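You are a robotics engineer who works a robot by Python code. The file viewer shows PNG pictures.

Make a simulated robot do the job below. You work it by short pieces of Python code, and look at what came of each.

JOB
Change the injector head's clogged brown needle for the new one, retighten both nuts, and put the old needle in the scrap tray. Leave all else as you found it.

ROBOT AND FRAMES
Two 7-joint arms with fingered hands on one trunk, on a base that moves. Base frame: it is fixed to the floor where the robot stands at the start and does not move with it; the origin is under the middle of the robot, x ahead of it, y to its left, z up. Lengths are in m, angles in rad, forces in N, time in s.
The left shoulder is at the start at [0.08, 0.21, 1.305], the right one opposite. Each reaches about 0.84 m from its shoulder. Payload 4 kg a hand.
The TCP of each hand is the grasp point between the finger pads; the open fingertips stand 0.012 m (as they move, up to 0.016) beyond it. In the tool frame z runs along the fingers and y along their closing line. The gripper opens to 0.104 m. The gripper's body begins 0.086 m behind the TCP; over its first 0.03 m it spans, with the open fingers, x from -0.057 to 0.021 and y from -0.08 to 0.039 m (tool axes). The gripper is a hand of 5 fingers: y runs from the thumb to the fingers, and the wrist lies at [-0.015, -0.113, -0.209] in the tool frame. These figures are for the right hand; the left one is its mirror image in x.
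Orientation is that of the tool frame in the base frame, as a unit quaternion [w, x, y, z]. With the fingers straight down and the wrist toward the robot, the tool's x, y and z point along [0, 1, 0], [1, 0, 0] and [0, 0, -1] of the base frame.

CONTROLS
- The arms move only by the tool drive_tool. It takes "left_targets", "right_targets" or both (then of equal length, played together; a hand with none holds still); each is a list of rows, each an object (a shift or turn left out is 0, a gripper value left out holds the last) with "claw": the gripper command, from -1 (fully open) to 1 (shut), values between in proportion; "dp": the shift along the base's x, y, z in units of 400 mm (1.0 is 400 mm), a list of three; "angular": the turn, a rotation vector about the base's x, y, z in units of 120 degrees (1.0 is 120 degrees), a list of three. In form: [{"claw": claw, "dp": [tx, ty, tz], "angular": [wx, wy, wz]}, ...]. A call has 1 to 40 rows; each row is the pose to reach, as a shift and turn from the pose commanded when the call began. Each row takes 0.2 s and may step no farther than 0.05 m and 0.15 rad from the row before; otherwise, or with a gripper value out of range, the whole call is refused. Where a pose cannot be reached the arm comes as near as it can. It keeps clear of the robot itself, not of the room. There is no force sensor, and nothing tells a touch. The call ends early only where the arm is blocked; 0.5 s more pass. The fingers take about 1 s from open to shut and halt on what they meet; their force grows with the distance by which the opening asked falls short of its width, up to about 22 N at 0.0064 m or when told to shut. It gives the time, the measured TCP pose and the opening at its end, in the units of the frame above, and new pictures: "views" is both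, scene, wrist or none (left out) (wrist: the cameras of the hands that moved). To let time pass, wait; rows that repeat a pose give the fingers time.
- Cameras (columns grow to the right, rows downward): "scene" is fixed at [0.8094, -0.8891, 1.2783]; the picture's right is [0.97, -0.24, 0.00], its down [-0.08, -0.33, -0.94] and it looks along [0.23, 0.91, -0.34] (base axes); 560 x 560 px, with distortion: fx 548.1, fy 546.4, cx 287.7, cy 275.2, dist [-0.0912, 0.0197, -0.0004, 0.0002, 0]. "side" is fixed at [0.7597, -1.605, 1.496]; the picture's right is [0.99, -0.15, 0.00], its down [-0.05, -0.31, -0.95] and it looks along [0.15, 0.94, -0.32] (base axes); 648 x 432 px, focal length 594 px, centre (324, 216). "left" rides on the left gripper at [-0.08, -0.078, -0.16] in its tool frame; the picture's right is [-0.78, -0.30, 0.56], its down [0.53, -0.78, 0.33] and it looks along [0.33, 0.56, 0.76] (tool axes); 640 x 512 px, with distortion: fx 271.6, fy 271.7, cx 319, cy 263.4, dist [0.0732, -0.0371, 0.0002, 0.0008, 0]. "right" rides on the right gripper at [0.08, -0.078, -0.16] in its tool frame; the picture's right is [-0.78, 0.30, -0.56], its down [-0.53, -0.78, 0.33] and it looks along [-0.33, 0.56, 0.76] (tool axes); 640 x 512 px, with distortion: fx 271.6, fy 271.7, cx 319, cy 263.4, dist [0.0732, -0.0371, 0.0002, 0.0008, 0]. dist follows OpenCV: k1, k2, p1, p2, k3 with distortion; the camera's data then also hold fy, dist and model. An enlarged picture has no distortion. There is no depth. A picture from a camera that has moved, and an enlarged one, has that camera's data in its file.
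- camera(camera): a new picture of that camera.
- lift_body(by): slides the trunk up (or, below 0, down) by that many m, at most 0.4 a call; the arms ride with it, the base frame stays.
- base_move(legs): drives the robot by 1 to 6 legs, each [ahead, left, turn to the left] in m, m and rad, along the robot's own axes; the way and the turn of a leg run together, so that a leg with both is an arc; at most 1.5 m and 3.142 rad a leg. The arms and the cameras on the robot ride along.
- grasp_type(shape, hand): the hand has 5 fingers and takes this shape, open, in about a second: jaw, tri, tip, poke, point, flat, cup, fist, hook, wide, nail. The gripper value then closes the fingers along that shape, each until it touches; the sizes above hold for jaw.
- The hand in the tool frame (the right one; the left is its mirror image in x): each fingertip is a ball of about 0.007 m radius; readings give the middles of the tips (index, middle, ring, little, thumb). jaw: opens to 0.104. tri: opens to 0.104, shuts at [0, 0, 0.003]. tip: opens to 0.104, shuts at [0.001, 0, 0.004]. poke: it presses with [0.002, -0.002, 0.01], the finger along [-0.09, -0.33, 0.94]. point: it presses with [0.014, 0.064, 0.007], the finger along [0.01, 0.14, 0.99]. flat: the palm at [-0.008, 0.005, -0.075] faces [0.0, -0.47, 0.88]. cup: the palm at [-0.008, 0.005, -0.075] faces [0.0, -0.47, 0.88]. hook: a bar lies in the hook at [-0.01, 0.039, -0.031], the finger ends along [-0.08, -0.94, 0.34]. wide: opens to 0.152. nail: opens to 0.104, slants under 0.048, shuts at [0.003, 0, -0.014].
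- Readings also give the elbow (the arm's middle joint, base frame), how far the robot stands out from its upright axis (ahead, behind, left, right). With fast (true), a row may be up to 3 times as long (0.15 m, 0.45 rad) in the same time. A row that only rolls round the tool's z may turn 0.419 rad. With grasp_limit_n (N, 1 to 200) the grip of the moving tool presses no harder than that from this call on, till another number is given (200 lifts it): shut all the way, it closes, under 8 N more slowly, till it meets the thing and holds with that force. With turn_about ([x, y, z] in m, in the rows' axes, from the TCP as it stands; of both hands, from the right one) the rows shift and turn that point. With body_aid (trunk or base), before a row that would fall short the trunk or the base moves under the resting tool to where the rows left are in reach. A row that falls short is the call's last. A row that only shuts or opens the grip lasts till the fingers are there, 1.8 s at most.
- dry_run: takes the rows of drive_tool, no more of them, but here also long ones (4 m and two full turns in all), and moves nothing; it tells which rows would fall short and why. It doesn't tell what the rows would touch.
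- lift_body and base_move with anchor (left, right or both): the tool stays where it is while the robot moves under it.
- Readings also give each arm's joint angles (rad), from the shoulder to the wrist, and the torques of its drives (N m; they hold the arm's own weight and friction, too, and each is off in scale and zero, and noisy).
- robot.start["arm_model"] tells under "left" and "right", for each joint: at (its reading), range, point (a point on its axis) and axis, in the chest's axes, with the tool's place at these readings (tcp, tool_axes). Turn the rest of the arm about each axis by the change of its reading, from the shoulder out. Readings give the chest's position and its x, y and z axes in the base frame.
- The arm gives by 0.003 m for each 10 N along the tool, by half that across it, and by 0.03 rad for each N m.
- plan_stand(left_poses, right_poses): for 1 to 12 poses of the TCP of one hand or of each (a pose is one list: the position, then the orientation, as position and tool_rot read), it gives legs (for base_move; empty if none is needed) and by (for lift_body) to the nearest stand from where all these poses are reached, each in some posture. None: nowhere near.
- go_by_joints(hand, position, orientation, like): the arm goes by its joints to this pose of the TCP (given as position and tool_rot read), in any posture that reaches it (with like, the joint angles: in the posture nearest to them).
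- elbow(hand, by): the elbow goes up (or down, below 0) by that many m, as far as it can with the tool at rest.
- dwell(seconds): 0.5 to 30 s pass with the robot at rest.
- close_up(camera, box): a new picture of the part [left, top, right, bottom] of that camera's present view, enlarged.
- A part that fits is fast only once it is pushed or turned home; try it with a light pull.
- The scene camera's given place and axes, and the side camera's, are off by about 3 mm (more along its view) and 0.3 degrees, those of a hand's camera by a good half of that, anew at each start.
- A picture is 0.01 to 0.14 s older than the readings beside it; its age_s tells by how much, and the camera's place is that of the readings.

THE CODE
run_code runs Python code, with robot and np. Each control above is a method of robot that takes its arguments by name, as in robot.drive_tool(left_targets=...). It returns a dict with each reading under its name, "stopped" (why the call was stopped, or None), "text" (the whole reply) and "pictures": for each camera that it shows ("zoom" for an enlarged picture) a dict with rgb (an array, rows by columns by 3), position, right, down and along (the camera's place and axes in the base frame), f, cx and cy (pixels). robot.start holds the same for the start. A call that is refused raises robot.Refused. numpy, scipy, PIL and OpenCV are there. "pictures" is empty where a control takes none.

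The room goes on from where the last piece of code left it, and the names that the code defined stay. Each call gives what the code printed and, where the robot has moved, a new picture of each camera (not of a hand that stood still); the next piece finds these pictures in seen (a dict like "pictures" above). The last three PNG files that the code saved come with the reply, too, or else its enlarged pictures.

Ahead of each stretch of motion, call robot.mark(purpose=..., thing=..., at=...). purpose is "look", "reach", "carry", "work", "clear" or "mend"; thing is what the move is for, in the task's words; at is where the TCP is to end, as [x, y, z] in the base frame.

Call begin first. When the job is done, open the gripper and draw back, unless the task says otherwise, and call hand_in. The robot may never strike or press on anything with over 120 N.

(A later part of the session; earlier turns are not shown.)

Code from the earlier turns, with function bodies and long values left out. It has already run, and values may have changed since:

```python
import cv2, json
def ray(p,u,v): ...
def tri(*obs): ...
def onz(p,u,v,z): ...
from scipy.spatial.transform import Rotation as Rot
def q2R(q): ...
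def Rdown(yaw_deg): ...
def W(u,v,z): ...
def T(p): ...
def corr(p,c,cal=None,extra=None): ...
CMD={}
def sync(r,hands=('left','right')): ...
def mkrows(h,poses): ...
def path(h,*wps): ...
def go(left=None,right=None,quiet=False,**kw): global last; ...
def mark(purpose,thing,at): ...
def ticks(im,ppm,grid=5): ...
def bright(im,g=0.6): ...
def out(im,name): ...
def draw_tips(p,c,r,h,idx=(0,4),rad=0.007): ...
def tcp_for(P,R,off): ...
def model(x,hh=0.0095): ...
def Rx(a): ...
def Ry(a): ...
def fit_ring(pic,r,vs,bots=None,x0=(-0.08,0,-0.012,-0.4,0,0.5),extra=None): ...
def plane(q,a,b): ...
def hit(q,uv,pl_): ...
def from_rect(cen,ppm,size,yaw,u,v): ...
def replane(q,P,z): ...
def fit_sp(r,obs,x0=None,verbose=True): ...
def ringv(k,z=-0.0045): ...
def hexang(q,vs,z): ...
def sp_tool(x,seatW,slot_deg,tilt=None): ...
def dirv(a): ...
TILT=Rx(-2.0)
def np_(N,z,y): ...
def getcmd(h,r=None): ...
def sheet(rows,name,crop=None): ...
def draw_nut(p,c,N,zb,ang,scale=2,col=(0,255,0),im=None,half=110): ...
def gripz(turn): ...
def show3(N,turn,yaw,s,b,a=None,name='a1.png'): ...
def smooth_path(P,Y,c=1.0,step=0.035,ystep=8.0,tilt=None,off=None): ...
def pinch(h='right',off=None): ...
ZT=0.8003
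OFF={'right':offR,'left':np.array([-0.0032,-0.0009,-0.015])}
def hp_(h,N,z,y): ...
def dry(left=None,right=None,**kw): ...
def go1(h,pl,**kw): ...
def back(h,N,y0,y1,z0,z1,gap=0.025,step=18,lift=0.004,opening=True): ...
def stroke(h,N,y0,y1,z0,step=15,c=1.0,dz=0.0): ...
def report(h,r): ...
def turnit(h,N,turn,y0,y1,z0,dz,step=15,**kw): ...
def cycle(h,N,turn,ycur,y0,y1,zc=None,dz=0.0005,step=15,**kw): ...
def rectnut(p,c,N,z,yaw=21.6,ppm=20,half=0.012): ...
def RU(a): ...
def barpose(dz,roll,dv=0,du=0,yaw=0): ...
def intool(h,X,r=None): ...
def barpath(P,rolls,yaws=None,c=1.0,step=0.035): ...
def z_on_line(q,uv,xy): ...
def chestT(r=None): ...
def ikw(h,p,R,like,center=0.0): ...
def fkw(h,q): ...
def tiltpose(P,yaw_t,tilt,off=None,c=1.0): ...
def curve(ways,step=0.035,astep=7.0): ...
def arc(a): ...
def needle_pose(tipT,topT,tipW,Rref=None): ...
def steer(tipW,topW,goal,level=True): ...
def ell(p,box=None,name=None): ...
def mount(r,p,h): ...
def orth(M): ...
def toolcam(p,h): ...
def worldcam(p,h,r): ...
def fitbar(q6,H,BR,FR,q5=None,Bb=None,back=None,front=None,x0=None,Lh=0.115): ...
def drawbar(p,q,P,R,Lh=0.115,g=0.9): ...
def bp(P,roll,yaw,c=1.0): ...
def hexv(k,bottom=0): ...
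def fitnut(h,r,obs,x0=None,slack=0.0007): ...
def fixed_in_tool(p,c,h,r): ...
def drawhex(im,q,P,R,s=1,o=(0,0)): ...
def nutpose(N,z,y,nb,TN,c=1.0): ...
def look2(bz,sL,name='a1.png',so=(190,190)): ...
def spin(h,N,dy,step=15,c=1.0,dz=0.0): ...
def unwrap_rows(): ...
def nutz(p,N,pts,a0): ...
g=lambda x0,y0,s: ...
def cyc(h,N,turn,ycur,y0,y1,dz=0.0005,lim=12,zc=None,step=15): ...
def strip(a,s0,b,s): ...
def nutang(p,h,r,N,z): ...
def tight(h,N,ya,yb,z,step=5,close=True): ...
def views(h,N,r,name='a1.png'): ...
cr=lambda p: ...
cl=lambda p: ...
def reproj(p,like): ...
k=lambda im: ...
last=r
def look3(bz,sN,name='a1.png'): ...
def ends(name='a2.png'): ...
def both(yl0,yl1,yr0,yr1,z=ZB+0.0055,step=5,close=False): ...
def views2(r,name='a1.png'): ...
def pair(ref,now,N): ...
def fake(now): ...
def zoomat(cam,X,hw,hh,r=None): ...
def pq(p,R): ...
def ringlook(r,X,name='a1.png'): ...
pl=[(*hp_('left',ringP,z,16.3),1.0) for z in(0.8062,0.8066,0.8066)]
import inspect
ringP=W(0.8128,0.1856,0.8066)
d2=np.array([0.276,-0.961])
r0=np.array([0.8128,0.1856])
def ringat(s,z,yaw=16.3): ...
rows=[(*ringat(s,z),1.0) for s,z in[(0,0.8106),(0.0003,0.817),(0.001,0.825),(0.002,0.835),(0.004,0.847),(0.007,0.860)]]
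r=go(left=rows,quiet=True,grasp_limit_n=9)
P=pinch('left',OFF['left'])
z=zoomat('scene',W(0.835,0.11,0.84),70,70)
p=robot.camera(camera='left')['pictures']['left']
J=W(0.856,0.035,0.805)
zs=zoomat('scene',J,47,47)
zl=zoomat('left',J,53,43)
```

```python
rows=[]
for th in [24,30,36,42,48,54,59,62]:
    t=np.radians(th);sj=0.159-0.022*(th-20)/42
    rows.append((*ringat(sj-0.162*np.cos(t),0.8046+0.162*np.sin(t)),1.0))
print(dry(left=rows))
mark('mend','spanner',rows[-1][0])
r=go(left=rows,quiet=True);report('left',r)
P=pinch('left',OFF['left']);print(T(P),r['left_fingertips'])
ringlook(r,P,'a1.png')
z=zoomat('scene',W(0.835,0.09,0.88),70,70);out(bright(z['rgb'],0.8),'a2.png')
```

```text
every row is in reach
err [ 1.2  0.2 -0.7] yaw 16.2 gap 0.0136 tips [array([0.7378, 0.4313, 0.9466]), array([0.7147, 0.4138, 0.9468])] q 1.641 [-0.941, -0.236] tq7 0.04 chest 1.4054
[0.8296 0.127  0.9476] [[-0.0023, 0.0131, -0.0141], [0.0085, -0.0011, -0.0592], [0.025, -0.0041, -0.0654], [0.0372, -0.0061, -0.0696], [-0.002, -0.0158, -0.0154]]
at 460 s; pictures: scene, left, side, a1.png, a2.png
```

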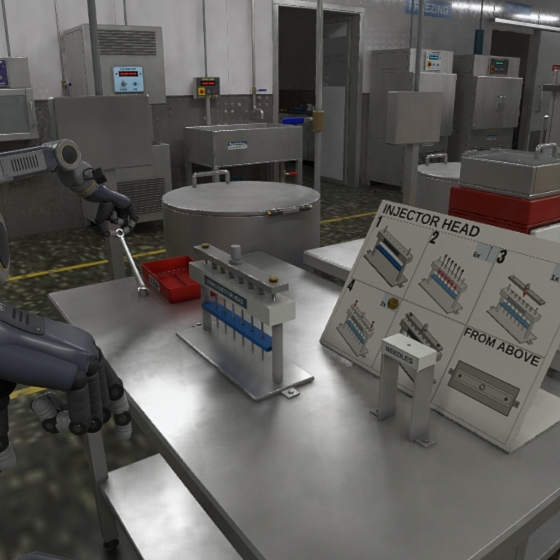

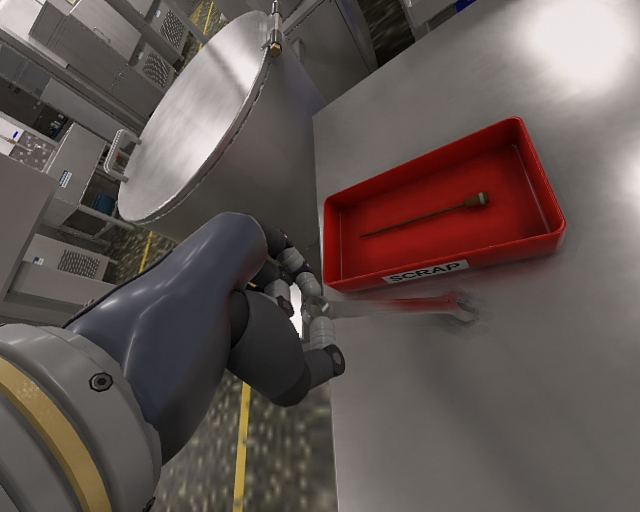

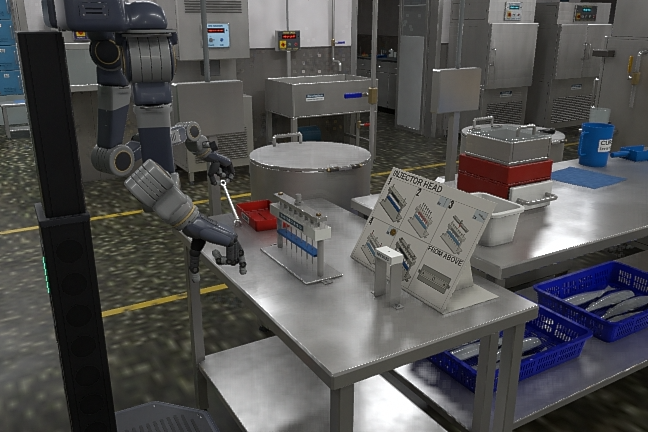

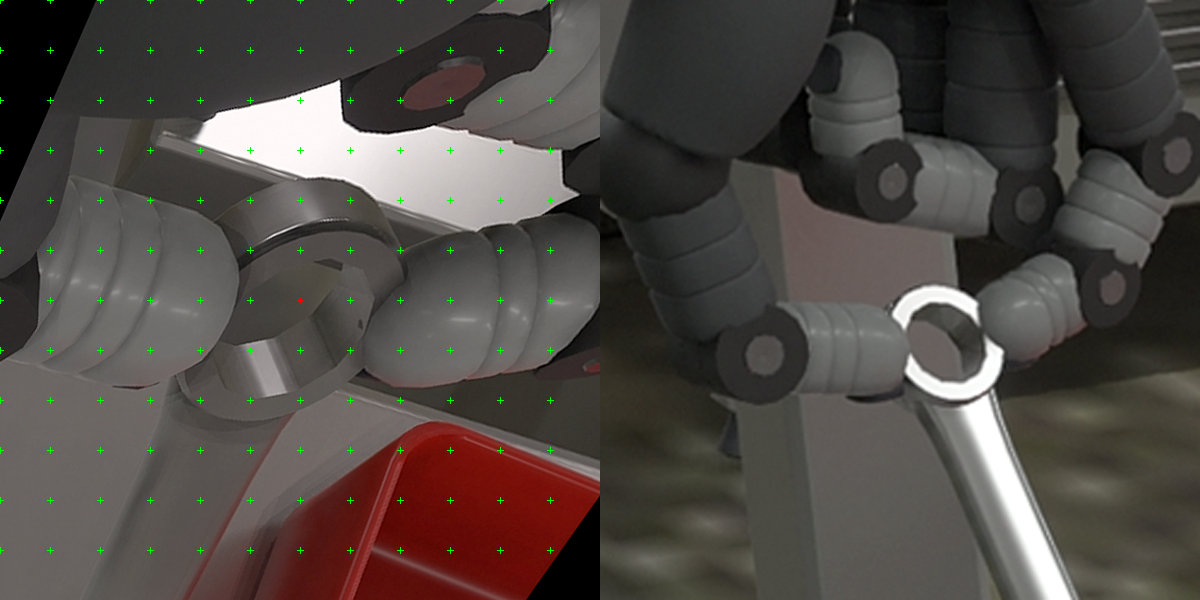

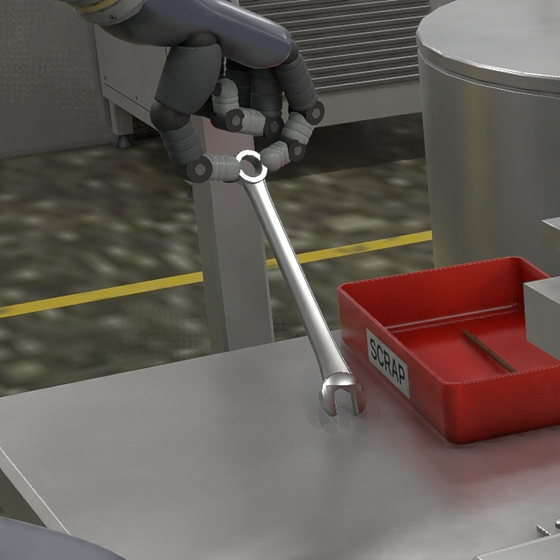

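```python
Q=curve([(W(0.8296,0.127,0.9476),16.3),(W(0.833,0.105,0.960),16.3),(W(0.830,0.088,0.969),15),(W(0.810,0.078,0.972),11),(W(0.778,0.075,0.972),5)],step=0.012,astep=3)
rows=[(*hp_('left',q[:3],q[2],q[3]),1.0) for q in Q];print(len(rows))
print(dry(left=rows))
# check the lay-down arc ahead of time
arc=[(*hp_('left',W(0.778+0.162*np.sin(np.radians(5))*np.sin(np.radians(a)),0.075-0.162*np.sin(np.radians(a)),0),0.8046+0.162*np.cos(np.radians(a)),5),1.0) for a in range(0,91,10)]
print(dry(left=rows+arc))
p=seen['scene'];q=corr(p,'scene')
print([T(onz(q,*x,ZT)).round(3) for x in[(177,335),(257,401),(313,379),(49,294)]])
```

```text
9
every row is in reach
every row is in reach
[array([ 0.828, -0.183,  0.8  ]), array([ 0.829, -0.48 ,  0.8  ]), array([ 0.944, -0.477,  0.8  ]), array([0.667, 0.205, 0.8  ])]
at 460 s; pictures: scene, side
```

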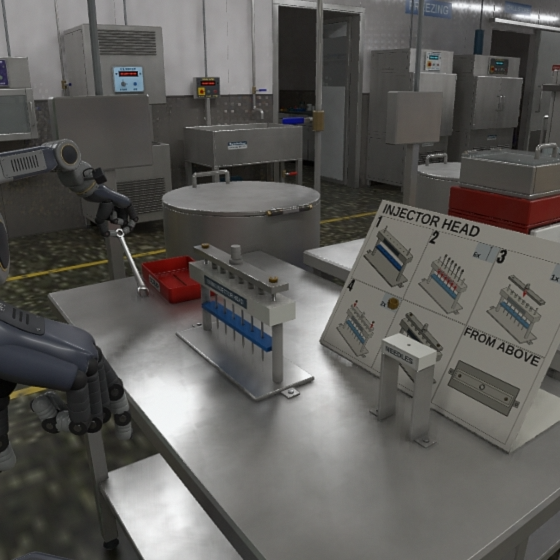

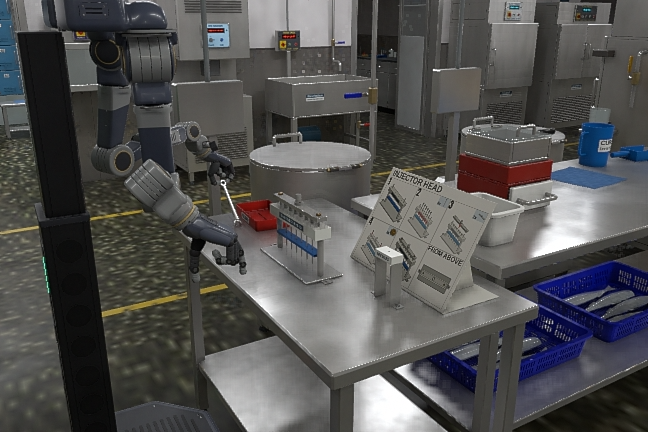

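```python
mark('mend','spanner',rows[-1][0])
r=go(left=rows,quiet=True);report('left',r)
P=pinch('left',OFF['left']);print(T(P),r['left_fingertips'])
ringlook(r,P,'a1.png')
zs=zoomat('scene',W(0.78,0.07,0.885),55,55);out(bright(zs['rgb'],0.8),'a2.png')
zl=zoomat('left',W(0.78,0.07,0.87),110,88);out(bright(zl['rgb'],0.8),'a3.png')
```

```text
err [0.1 0.7 0.4] yaw 4.8 gap 0.0139 tips [array([0.7092, 0.3621, 0.972 ]), array([0.6832, 0.3495, 0.9724])] q 1.883 [-0.929, -0.112] tq7 -0.01 chest 1.4061
[0.778 0.075 0.972] [[-0.0023, 0.0131, -0.0141], [0.0085, -0.0011, -0.0592], [0.025, -0.0041, -0.0654], [0.0372, -0.0061, -0.0696], [-0.002, -0.0158, -0.0154]]
at 462 s; pictures: scene, left, side, a1.png, a2.png, a3.png
```

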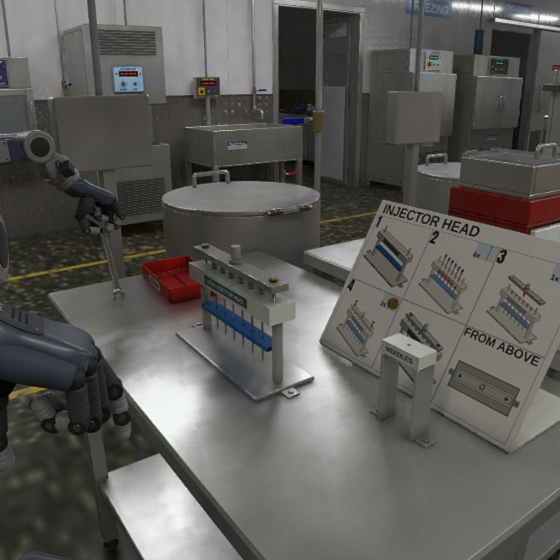

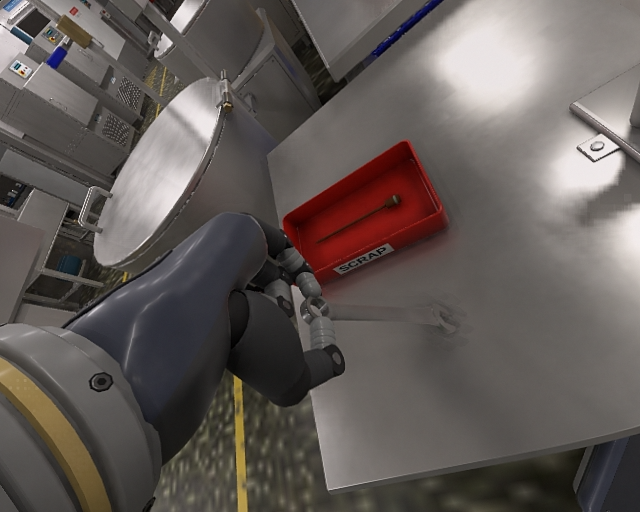

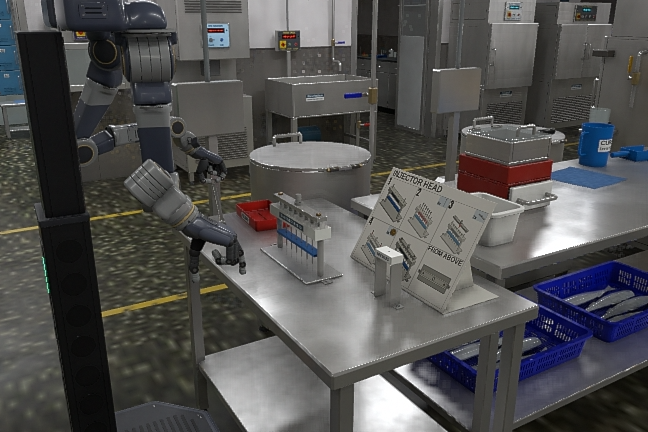

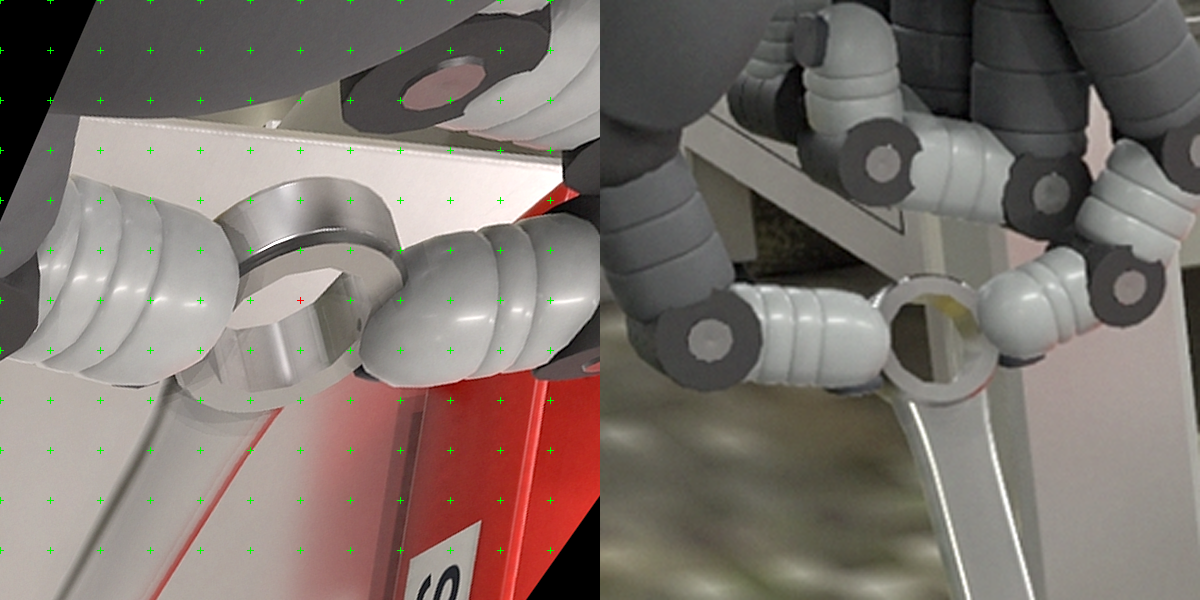

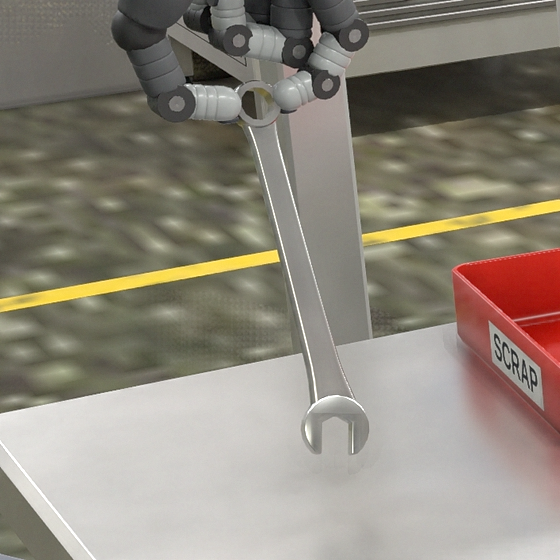

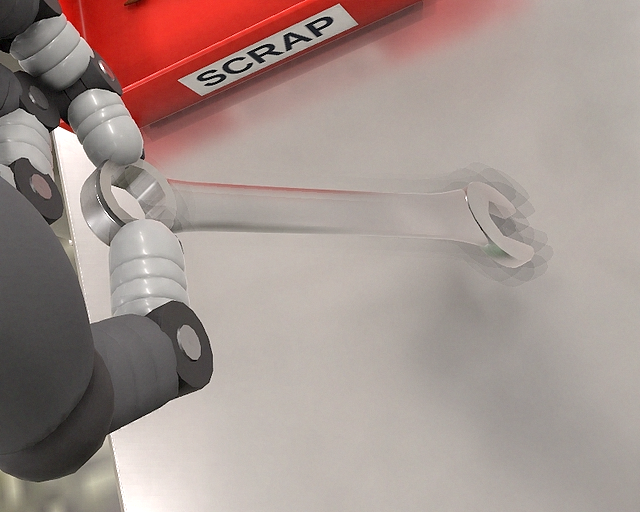

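```python
A,e=tri((zs,318,454),(zl,533,258));B,e2=tri((zs,353,454),(zl,513,207));print(T(A).round(4),e,T(B).round(4),e2)
Rg,e3=tri((zs,260,103),(zl,138,196));print(T(Rg).round(4),e3)
Jm=(A+B)/2;v=Jm-Rg;print(np.linalg.norm(v),T(v),np.degrees(np.arcsin(-v[2]/np.linalg.norm(v))))
print(intool(r,'left',Jm) if True else 0)
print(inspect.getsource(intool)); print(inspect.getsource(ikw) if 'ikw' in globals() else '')
print(r['left_joint angles']);print([(j['range']) for j in robot.start['arm_model']['left']['joints']] if 'joints' in robot.start['arm_model']['left'] else robot.start['arm_model']['left'])
```

```text
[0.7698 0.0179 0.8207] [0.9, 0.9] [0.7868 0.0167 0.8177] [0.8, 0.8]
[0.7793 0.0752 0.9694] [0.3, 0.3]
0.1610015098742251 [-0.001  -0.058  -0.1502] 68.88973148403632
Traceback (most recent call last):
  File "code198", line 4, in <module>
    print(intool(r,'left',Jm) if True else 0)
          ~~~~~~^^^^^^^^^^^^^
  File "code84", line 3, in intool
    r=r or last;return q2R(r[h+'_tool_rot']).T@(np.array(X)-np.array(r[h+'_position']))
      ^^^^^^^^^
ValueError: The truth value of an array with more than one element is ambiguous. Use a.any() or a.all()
at 462 s; pictures: none, as the robot has not moved
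```

```python
print(Ry(0.3)@np.array([0,0,1.]))
def hpt(u,v,z,yaw,phi):
    R=Rdown(yaw+21.6)@Ry(np.radians(phi))@TILT
    return tcp_for(W(u,v,z),R,OFF['left']),R
pc,Rc=hpt(0.778,0.075,0.972,5,0);print(pc-CMD['left'][0])
jt=intool(Jm,'left',r) if inspect.getfullargspec(intool).args[1]=='h' else None
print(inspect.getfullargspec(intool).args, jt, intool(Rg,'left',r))
def jaw(p,R): return T(p+R@jt).round(4)
Q=curve([(W(0.778,0.075,0.972),5,0),(W(0.800,0.078,1.005),6,8),(W(0.860,0.085,1.028),8,18),(W(0.96,0.095,1.030),10,22),(W(1.05,0.108,1.022),12,28),(W(1.100,0.118,0.995),12.5,36),(W(1.114,0.120,0.975),12.5,40)],step=0.025,astep=3.5)
carry=[(*hpt(*T(q[:3]),q[3],q[4]),1.0) for q in Q];print(len(carry))
for p,R,c in carry: print(T(p+R@OFF['left']).round(3),jaw(p,R),T(p+R@np.array([0.015,-0.113,-0.209])).round(3))
print(robot.dry_run(left_targets=mkrows('left',carry))['text'])
q=corr(seen['scene'],'scene');print('board',T(onz(q,320,342,ZT)).round(3),'far corner',T(onz(q,262,252,ZT)).round(3))
pl=worldcam(robot.camera(camera='left')['pictures']['left'],'left',r)
print('edge',[T(onz(pl,*x,ZT)).round(3) for x in[(267,155),(274,190),(329,490)]])
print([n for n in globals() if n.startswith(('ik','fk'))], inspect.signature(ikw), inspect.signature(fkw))
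```

```text
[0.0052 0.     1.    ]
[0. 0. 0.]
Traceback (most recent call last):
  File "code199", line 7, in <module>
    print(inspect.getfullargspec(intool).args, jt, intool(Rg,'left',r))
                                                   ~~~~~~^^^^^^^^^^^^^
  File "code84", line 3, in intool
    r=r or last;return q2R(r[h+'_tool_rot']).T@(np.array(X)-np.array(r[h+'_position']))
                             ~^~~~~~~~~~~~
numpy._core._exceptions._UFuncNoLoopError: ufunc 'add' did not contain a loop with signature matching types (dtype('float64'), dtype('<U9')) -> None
at 462 s; pictures: none, as the robot has not moved
```

```python
def hpt(u,v,z,yaw,phi):
    R=Rdown(yaw+21.6)@Rot.from_euler('y',phi,degrees=True).as_matrix()@TILT
    return tcp_for(W(u,v,z),R,OFF['left']),R
Rm=q2R(r['left_tool_rot']);pm=np.array(r['left_position'])
jt=Rm.T@(Jm-pm);rt=Rm.T@(Rg-pm);print(jt,rt)
def jaw(p,R): return T(p+R@jt).round(4)
Q=curve([(W(0.778,0.075,0.972),5,0),(W(0.800,0.078,1.005),6,8),(W(0.860,0.085,1.028),8,18),(W(0.96,0.095,1.030),10,22),(W(1.05,0.108,1.022),12,28),(W(1.100,0.118,0.995),12.5,36),(W(1.114,0.120,0.975),12.5,40)],step=0.025,astep=3.5)
carry=[(*hpt(*T(q[:3]),q[3],q[4]),1.0) for q in Q];print(len(carry))
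for p,R,c in carry: print(T(p+R@OFF['left']).round(3),jaw(p,R),T(p+R@np.array([0.015,-0.113,-0.209])).round(3))
print(robot.dry_run(left_targets=mkrows('left',carry))['text'])
q=corr(seen['scene'],'scene') if 'scene' in seen else corr(robot.camera(camera='scene')['pictures']['scene'],'scene')
print('board',T(onz(q,320,342,ZT)).round(3),'far corner',T(onz(q,262,252,ZT)).round(3))
pl=worldcam(robot.camera(camera='left')['pictures']['left'],'left',r)
print('edge',[T(onz(pl,*x,ZT)).round(3) for x in[(267,155),(274,190),(329,490)]])
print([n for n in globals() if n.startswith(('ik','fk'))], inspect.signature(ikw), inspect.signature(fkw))
```

```text
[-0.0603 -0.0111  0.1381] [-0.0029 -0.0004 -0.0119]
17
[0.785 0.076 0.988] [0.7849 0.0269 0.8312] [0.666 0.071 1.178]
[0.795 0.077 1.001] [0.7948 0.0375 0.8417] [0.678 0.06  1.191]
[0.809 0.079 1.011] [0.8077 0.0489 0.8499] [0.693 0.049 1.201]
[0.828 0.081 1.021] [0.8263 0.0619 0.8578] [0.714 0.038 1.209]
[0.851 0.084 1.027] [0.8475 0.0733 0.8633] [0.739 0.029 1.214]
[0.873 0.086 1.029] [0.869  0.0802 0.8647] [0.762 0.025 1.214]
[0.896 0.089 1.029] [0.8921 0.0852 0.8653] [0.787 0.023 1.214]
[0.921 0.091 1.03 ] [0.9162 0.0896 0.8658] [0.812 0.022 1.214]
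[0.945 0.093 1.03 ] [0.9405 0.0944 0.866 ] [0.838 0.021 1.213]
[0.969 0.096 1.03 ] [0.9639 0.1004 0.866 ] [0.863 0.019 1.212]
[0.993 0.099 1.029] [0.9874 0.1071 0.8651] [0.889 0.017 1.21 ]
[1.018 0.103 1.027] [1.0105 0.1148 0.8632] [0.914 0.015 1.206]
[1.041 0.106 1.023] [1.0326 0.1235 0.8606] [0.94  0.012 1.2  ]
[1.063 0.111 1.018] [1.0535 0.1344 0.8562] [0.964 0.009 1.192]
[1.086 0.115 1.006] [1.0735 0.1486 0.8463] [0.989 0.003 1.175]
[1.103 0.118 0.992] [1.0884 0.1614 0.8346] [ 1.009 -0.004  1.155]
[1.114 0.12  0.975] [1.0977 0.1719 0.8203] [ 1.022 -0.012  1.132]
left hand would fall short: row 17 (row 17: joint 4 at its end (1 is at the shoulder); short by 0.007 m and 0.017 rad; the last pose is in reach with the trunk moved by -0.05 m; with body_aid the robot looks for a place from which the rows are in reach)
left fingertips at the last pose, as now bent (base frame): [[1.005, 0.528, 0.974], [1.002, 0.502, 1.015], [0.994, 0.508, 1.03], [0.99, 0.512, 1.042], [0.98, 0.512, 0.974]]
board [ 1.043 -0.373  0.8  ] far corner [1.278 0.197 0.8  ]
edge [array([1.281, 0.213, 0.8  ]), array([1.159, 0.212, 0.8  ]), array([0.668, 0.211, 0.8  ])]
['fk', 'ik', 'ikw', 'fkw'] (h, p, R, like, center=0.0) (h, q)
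at 462 s; pictures: scene, side
```

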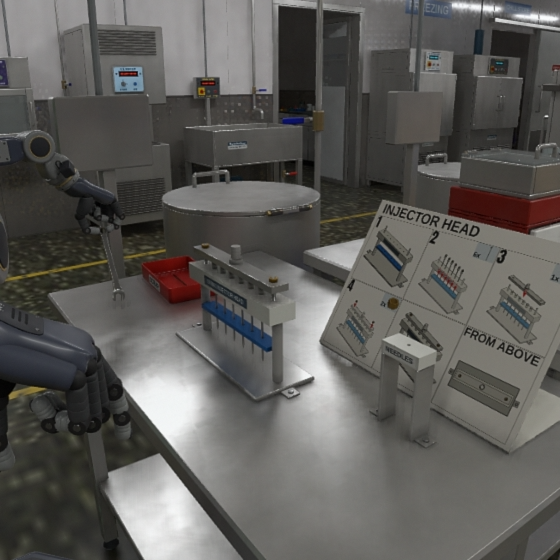

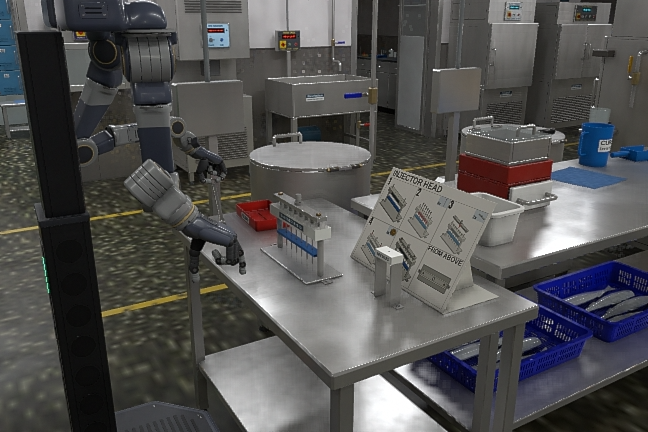

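```python
e2d=np.array([np.sin(np.radians(12.5)),-np.cos(np.radians(12.5))])
def layarc(J,L=0.163,As=(19,25,31,37,43,49,55,61,67,73,79,84,87),dz=0,phi0=40,phi1=15,drag=0.008):
    o=[]
    for a in As:
        f=(a-As[0])/(As[-1]-As[0]);q=np.array(J)+e2d*(L*np.sin(np.radians(a))+drag*f)
        o.append((*hpt(q[0],q[1],ZT+0.0015+L*np.cos(np.radians(a))+dz,12.5,phi0+(phi1-phi0)*f),1.0))
    return o
for dz in(0.2,0.24,0.28):
    la=layarc((1.101,0.176),dz=dz)
    print(dz,robot.dry_run(left_targets=mkrows('left',carry[:15]+[(*hpt(1.1,0.118,0.985+dz,12.5,38),1.0)]+la))['text'].split('\n')[0])
for p,R,c in layarc((1.101,0.176)): print(T(p+R@OFF['left']).round(4),T(p+R@np.array([0.015,-0.113,-0.209])).round(3),T(p+R@np.array([-0.08,-0.078,-0.16])).round(3))
```

```text
0.2 every row is in reach
0.24 every row is in reach
0.28 every row is in reach
[1.1125 0.1242 0.9559] [ 1.021 -0.008  1.113] [ 1.066 -0.041  1.015]
[1.1161 0.1081 0.9495] [ 1.023 -0.018  1.11 ] [ 1.069 -0.055  1.014]
[1.1195 0.0927 0.9415] [ 1.025 -0.027  1.106] [ 1.071 -0.068  1.012]
[1.1227 0.0782 0.932 ] [ 1.027 -0.036  1.1  ] [ 1.074 -0.079  1.008]
[1.1257 0.0647 0.921 ] [ 1.028 -0.043  1.093] [ 1.076 -0.09   1.003]
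[1.1284 0.0525 0.9087] [ 1.029 -0.048  1.083] [ 1.078 -0.099  0.996]
[1.1308 0.0415 0.8953] [ 1.03  -0.053  1.073] [ 1.08  -0.106  0.987]
[1.1329 0.032  0.8808] [ 1.031 -0.055  1.061] [ 1.081 -0.112  0.978]
[1.1347 0.024  0.8655] [ 1.031 -0.057  1.048] [ 1.082 -0.117  0.968]
[1.1361 0.0176 0.8495] [ 1.031 -0.056  1.034] [ 1.083 -0.119  0.956]
[1.1372 0.0129 0.8329] [ 1.031 -0.054  1.019] [ 1.083 -0.12   0.944]
[1.1377 0.0103 0.8188] [ 1.03  -0.051  1.006] [ 1.083 -0.119  0.934]
[1.138  0.0093 0.8103] [ 1.029 -0.048  0.998] [ 1.083 -0.118  0.928]
at 462 s; pictures: scene, side
```

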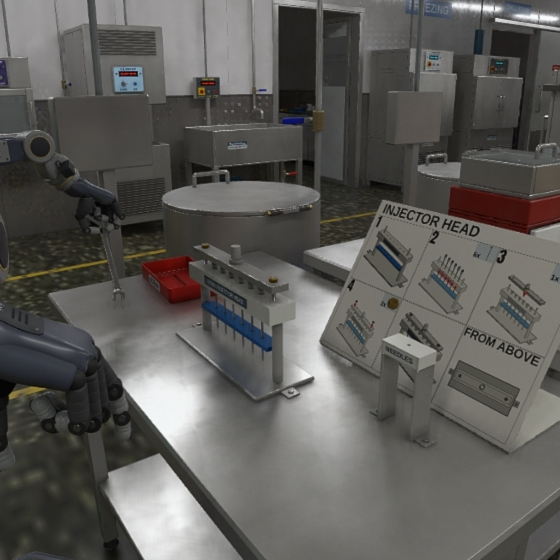

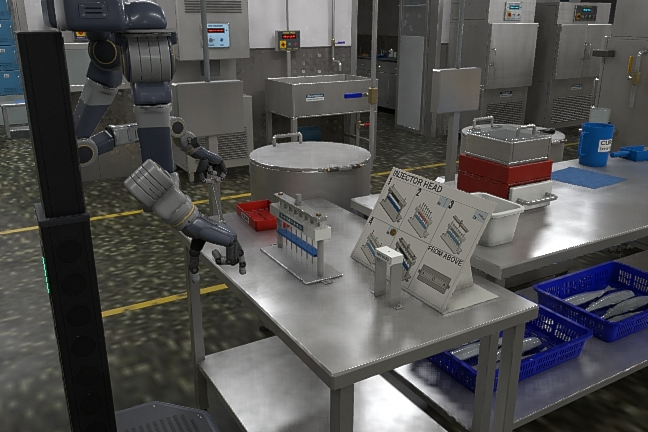

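```python
Q=curve([(W(0.778,0.075,0.972),5,0),(W(0.800,0.078,1.005),6,8),(W(0.860,0.085,1.028),8,18),(W(0.96,0.095,1.030),10,22),(W(1.045,0.108,1.022),12,28),(W(1.088,0.116,1.004),12.5,34)],step=0.025,astep=3.5)
carry=[(*hpt(*T(q[:3]),q[3],q[4]),1.0) for q in Q]
t=dry(left=carry);print(t);assert t.startswith('every')
mark('mend','spanner',carry[-1][0])
r=go(left=carry,quiet=True);report('left',r)
P=pinch('left',OFF['left']);print(T(P),r['left_fingertips'],T(np.array(r['left_elbow'])))
ringlook(r,P,'a1.png')
zs=zoomat('scene',W(1.08,0.13,0.92),50,50);out(bright(zs['rgb'],0.8),'a2.png')
zl=zoomat('left',W(1.085,0.13,0.90),110,88);out(bright(zl['rgb'],0.8),'a3.png')
```

```text
every row is in reach
err [ 0.6  0.8 -0.8] yaw 11.4 gap 0.0138 tips [array([0.9821, 0.5158, 1.0028]), array([0.9589, 0.5001, 1.0039])] q 0.565 [-0.766, 0.175] tq7 -0.01 chest 1.4061
[1.088 0.116 1.004] [[-0.0023, 0.0131, -0.0141], [0.0085, -0.0011, -0.0592], [0.025, -0.0041, -0.0654], [0.0372, -0.0061, -0.0696], [-0.0017, -0.0148, -0.0159]] [ 0.6986 -0.0656  1.2079]
at 466 s; pictures: scene, left, side, a1.png, a2.png, a3.png
```

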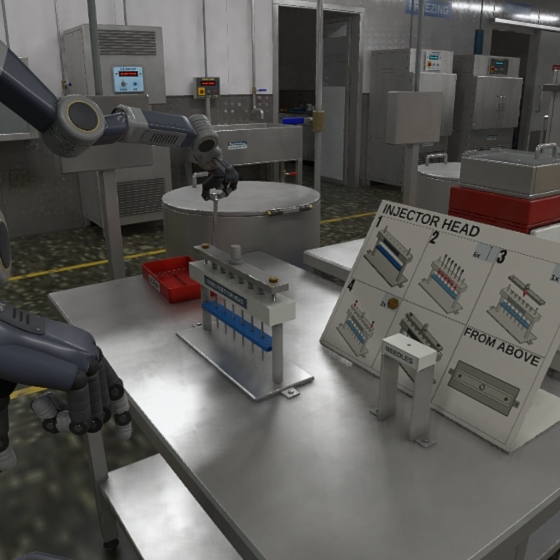

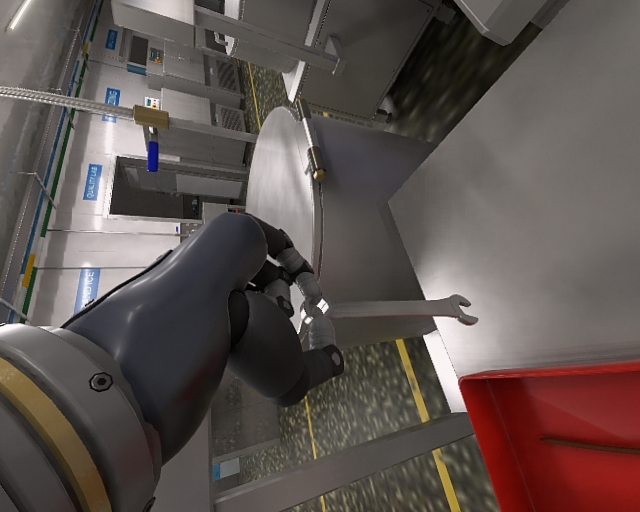

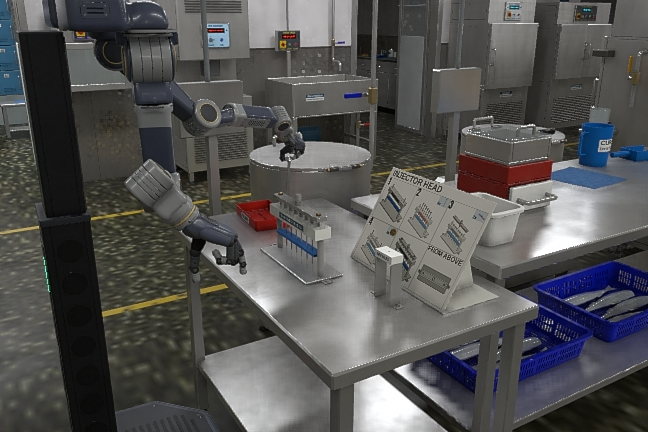

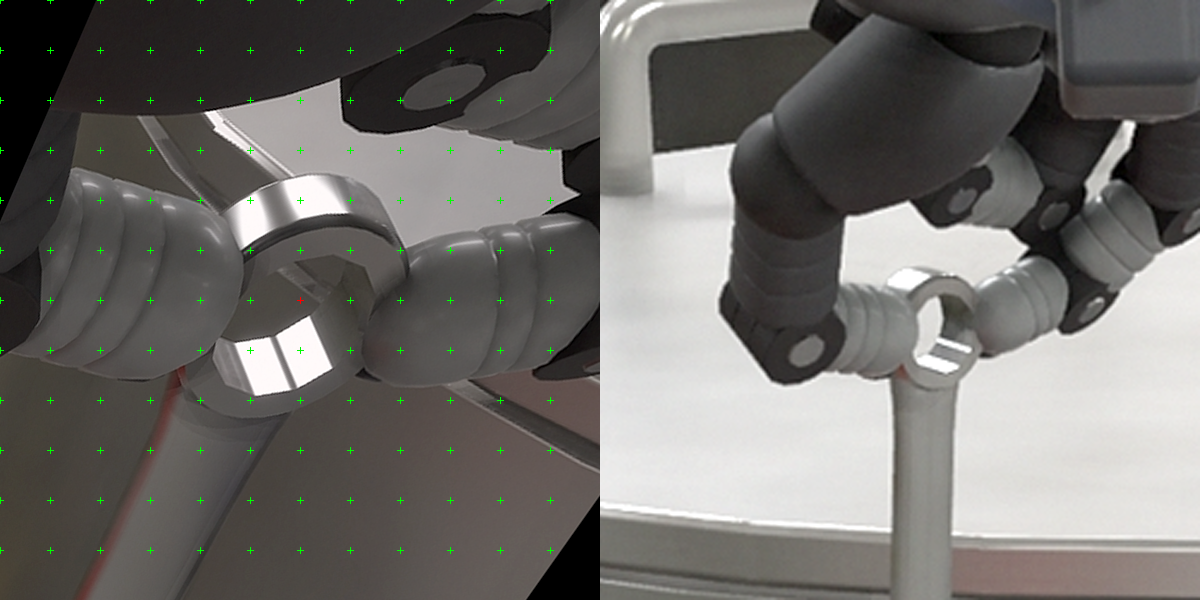

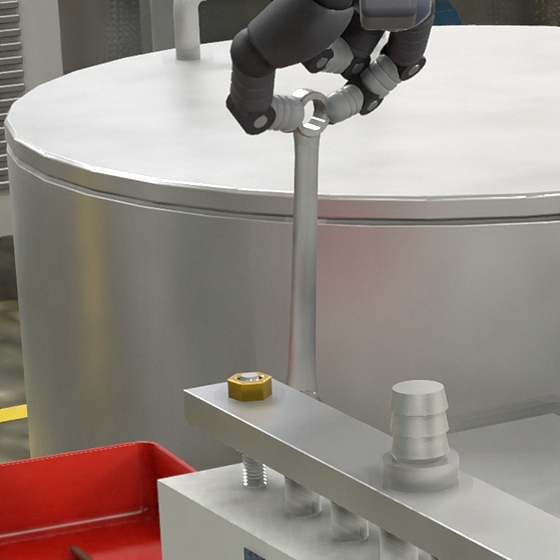

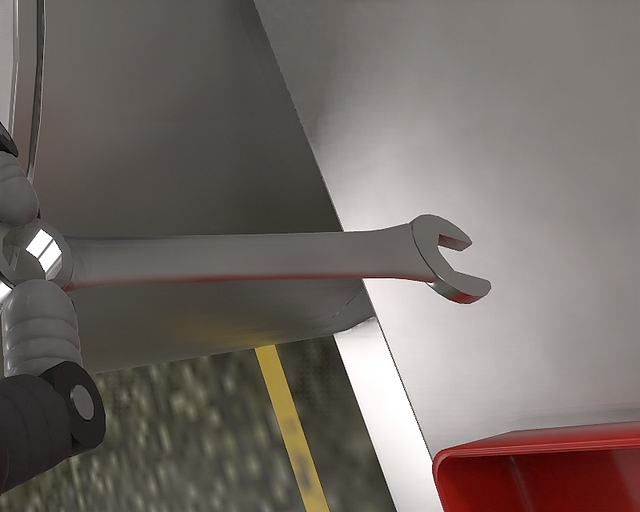

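```python
def jaw_from(zl,px,r,L=0.161):
    Rg=np.array(r['left_position'])+q2R(r['left_tool_rot'])@rt
    o,d=ray(zl,*px);b=(Rg-o)@d;c=L*L-np.linalg.norm(Rg-o-b*d)**2
    X=o+d*(b+np.sqrt(c));return X,Rg
for px in[(490,288),(471,243)]:
    X,Rg=jaw_from(zl,px,r);print(T(X).round(4),T(X-Rg).round(4),(q2R(r['left_tool_rot']).T@(X-Rg)).round(4))
mark('mend','spanner',CMD['left'][0])
r=robot.lift_body(by=-0.21,anchor='left');last=r;print(r['stopped'])
sync(r,('right',))
report('left',r);print(T(np.array(r['left_elbow'])),r['right_position'],r['left_joint angles'])
p_,R_,e_,res=getcmd('left',r);print('cmd diff',((p_-CMD['left'][0])*1e3).round(1),e_,res)
zl=zoomat('left',W(1.085,0.13,0.90),110,88);out(bright(zl['rgb'],0.8),'a3.png')
```

```text
[1.0695 0.1276 0.8409] [-0.02    0.0096 -0.1595] [-0.0778 -0.0219  0.1392]
[1.0846 0.128  0.8397] [-0.0049  0.01   -0.1606] [-0.0809 -0.0071  0.139 ]
None
err [ 0.5  1.1 -0.7] yaw 11.4 gap 0.0138 tips [array([0.982 , 0.516 , 1.0029]), array([0.9588, 0.5004, 1.004 ])] q 0.949 [-1.131, -0.311] tq7 0.09 chest 1.1969
[ 0.7322 -0.1016  1.0619] [0.7263, -0.4773, 0.79] [-0.215, 1.147, 0.698, 0.949, -1.075, -1.131, -0.311]
cmd diff [-0.6  0.8 -0.3] [ 0.3046 -0.4966 -1.5621] 0.001131443170164781
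at 470 s; pictures: scene, right, side, a3.png
```

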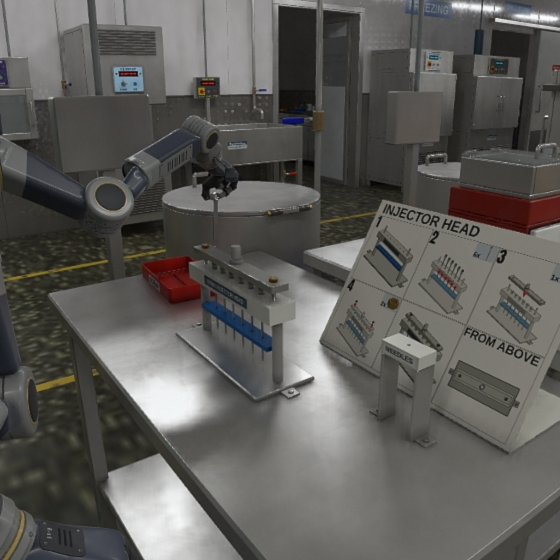

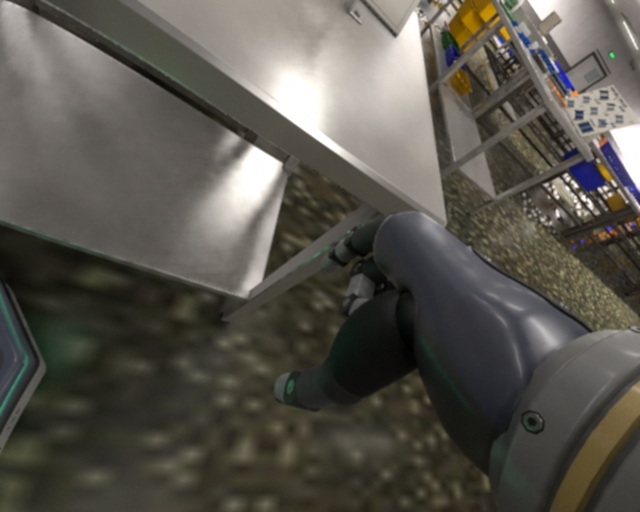

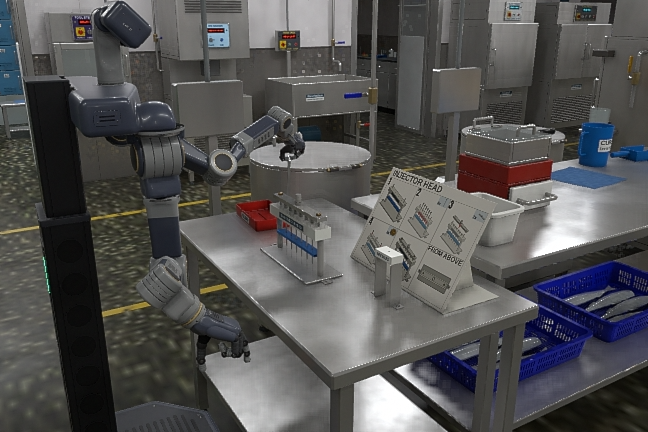

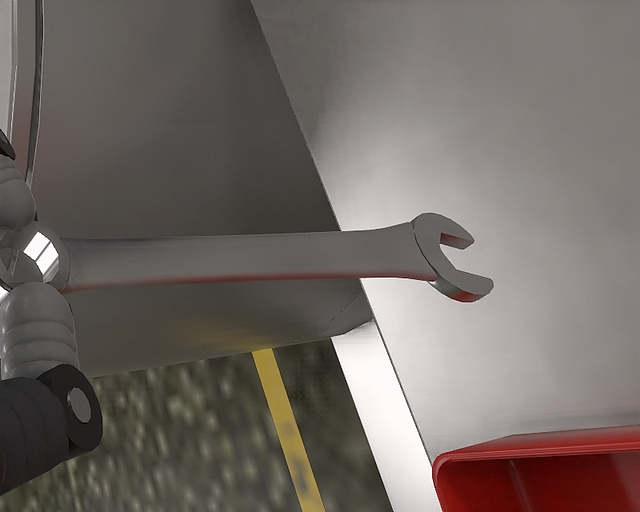

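```python
Q=curve([(W(1.088,0.116,1.004),12.5,34),(W(1.110,0.126,0.985),12.5,44),(W(1.120,0.130,0.968),12.5,52)],step=0.015,astep=3.5)
rows=[(*hpt(*T(q[:3]),q[3],q[4]),1.0) for q in Q]
la=layarc((1.112,0.172),phi0=52,phi1=20,As=(15,22,29,36,43,49,55,61,67,73,79,84,87))
t=dry(left=rows+la);print(len(rows),t)
q=np.array(last['left_joint angles'])
for p,R,c in (rows+la)[::3]:
    o=ikw('left',p,R,q);qq=o[0] if isinstance(o,tuple) else o
    q=np.array(qq);pts=fkw('left',q)[2];print(q.round(2),T(pts[3]).round(3),T(pts[5]).round(3))
```

```text
6 every row is in reach
[-0.19  1.15  0.67  0.87 -1.12 -1.1  -0.26] [ 0.734 -0.097  1.06 ] [ 1.002 -0.004  1.161]
[-0.14  1.15  0.58  0.68 -1.27 -1.04 -0.1 ] [ 0.737 -0.082  1.059] [ 1.024 -0.02   1.126]
[-0.1   1.15  0.5   0.52 -1.39 -1.01  0.04] [ 0.739 -0.071  1.058] [ 1.035 -0.031  1.09 ]
[-0.14  1.19  0.54  0.42 -1.34 -1.02  0.17] [ 0.743 -0.083  1.07 ] [ 1.042 -0.063  1.085]
[-0.14  1.22  0.56  0.29 -1.3  -0.96  0.32] [ 0.746 -0.083  1.077] [ 1.046 -0.079  1.062]
[-0.09  1.23  0.57  0.12 -1.29 -0.85  0.48] [ 0.75  -0.071  1.082] [ 1.046 -0.079  1.028]
[-0.03  1.25  0.56  0.05 -1.3  -0.73  0.62] [ 0.754 -0.053  1.086] [ 1.048 -0.052  1.021]
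at 470 s; pictures: scene, side
```

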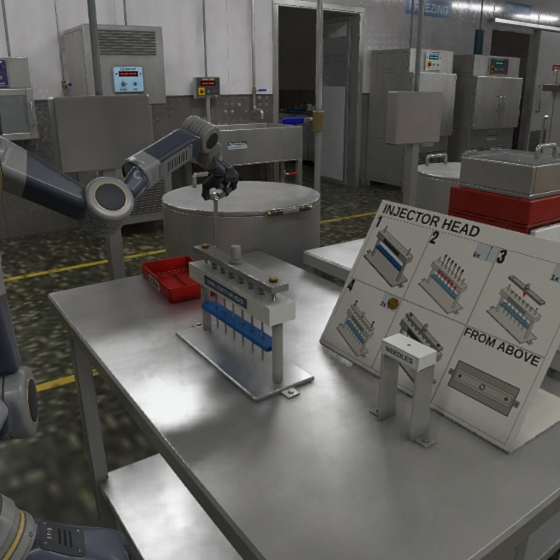

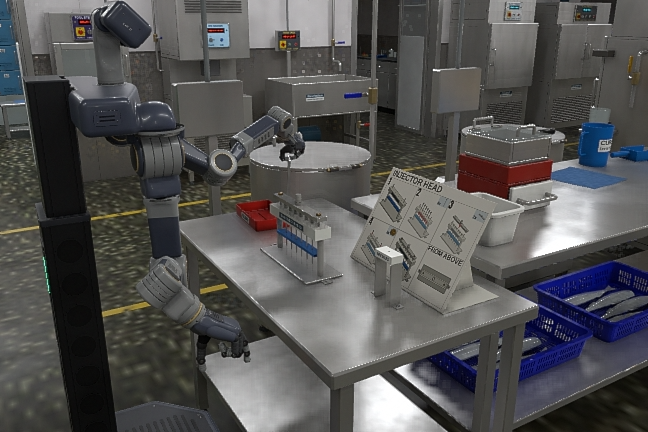

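```python
Q=curve([(W(1.088,0.116,1.004),12.5,34),(W(1.104,0.126,0.985),12.5,44),(W(1.110,0.130,0.968),12.5,52)],step=0.015,astep=3.5)
rows=[(*hpt(*T(q[:3]),q[3],q[4]),1.0) for q in Q]
mark('mend','spanner',rows[-1][0])
r=go(left=rows,quiet=True);report('left',r)
P=pinch('left',OFF['left']);print(T(P),r['left_fingertips'],T(np.array(r['left_elbow'])))
ringlook(r,P,'a1.png')
zl=zoomat('left',W(1.10,0.15,0.87),110,88);out(bright(zl['rgb'],0.8),'a3.png')
```

```text
err [-1.3  1.8 -0.9] yaw 10.8 gap 0.0138 tips [array([0.9954, 0.5379, 0.967 ]), array([0.9724, 0.522 , 0.9679])] q 0.672 [-1.026, -0.052] tq7 0.04 chest 1.1969
[1.11  0.13  0.968] [[-0.0023, 0.0131, -0.0141], [0.0085, -0.0011, -0.0592], [0.025, -0.0041, -0.0654], [0.0372, -0.0061, -0.0696], [-0.0017, -0.0148, -0.0159]] [ 0.7279 -0.0754  1.0437]
at 472 s; pictures: scene, left, side, a1.png, a3.png
```

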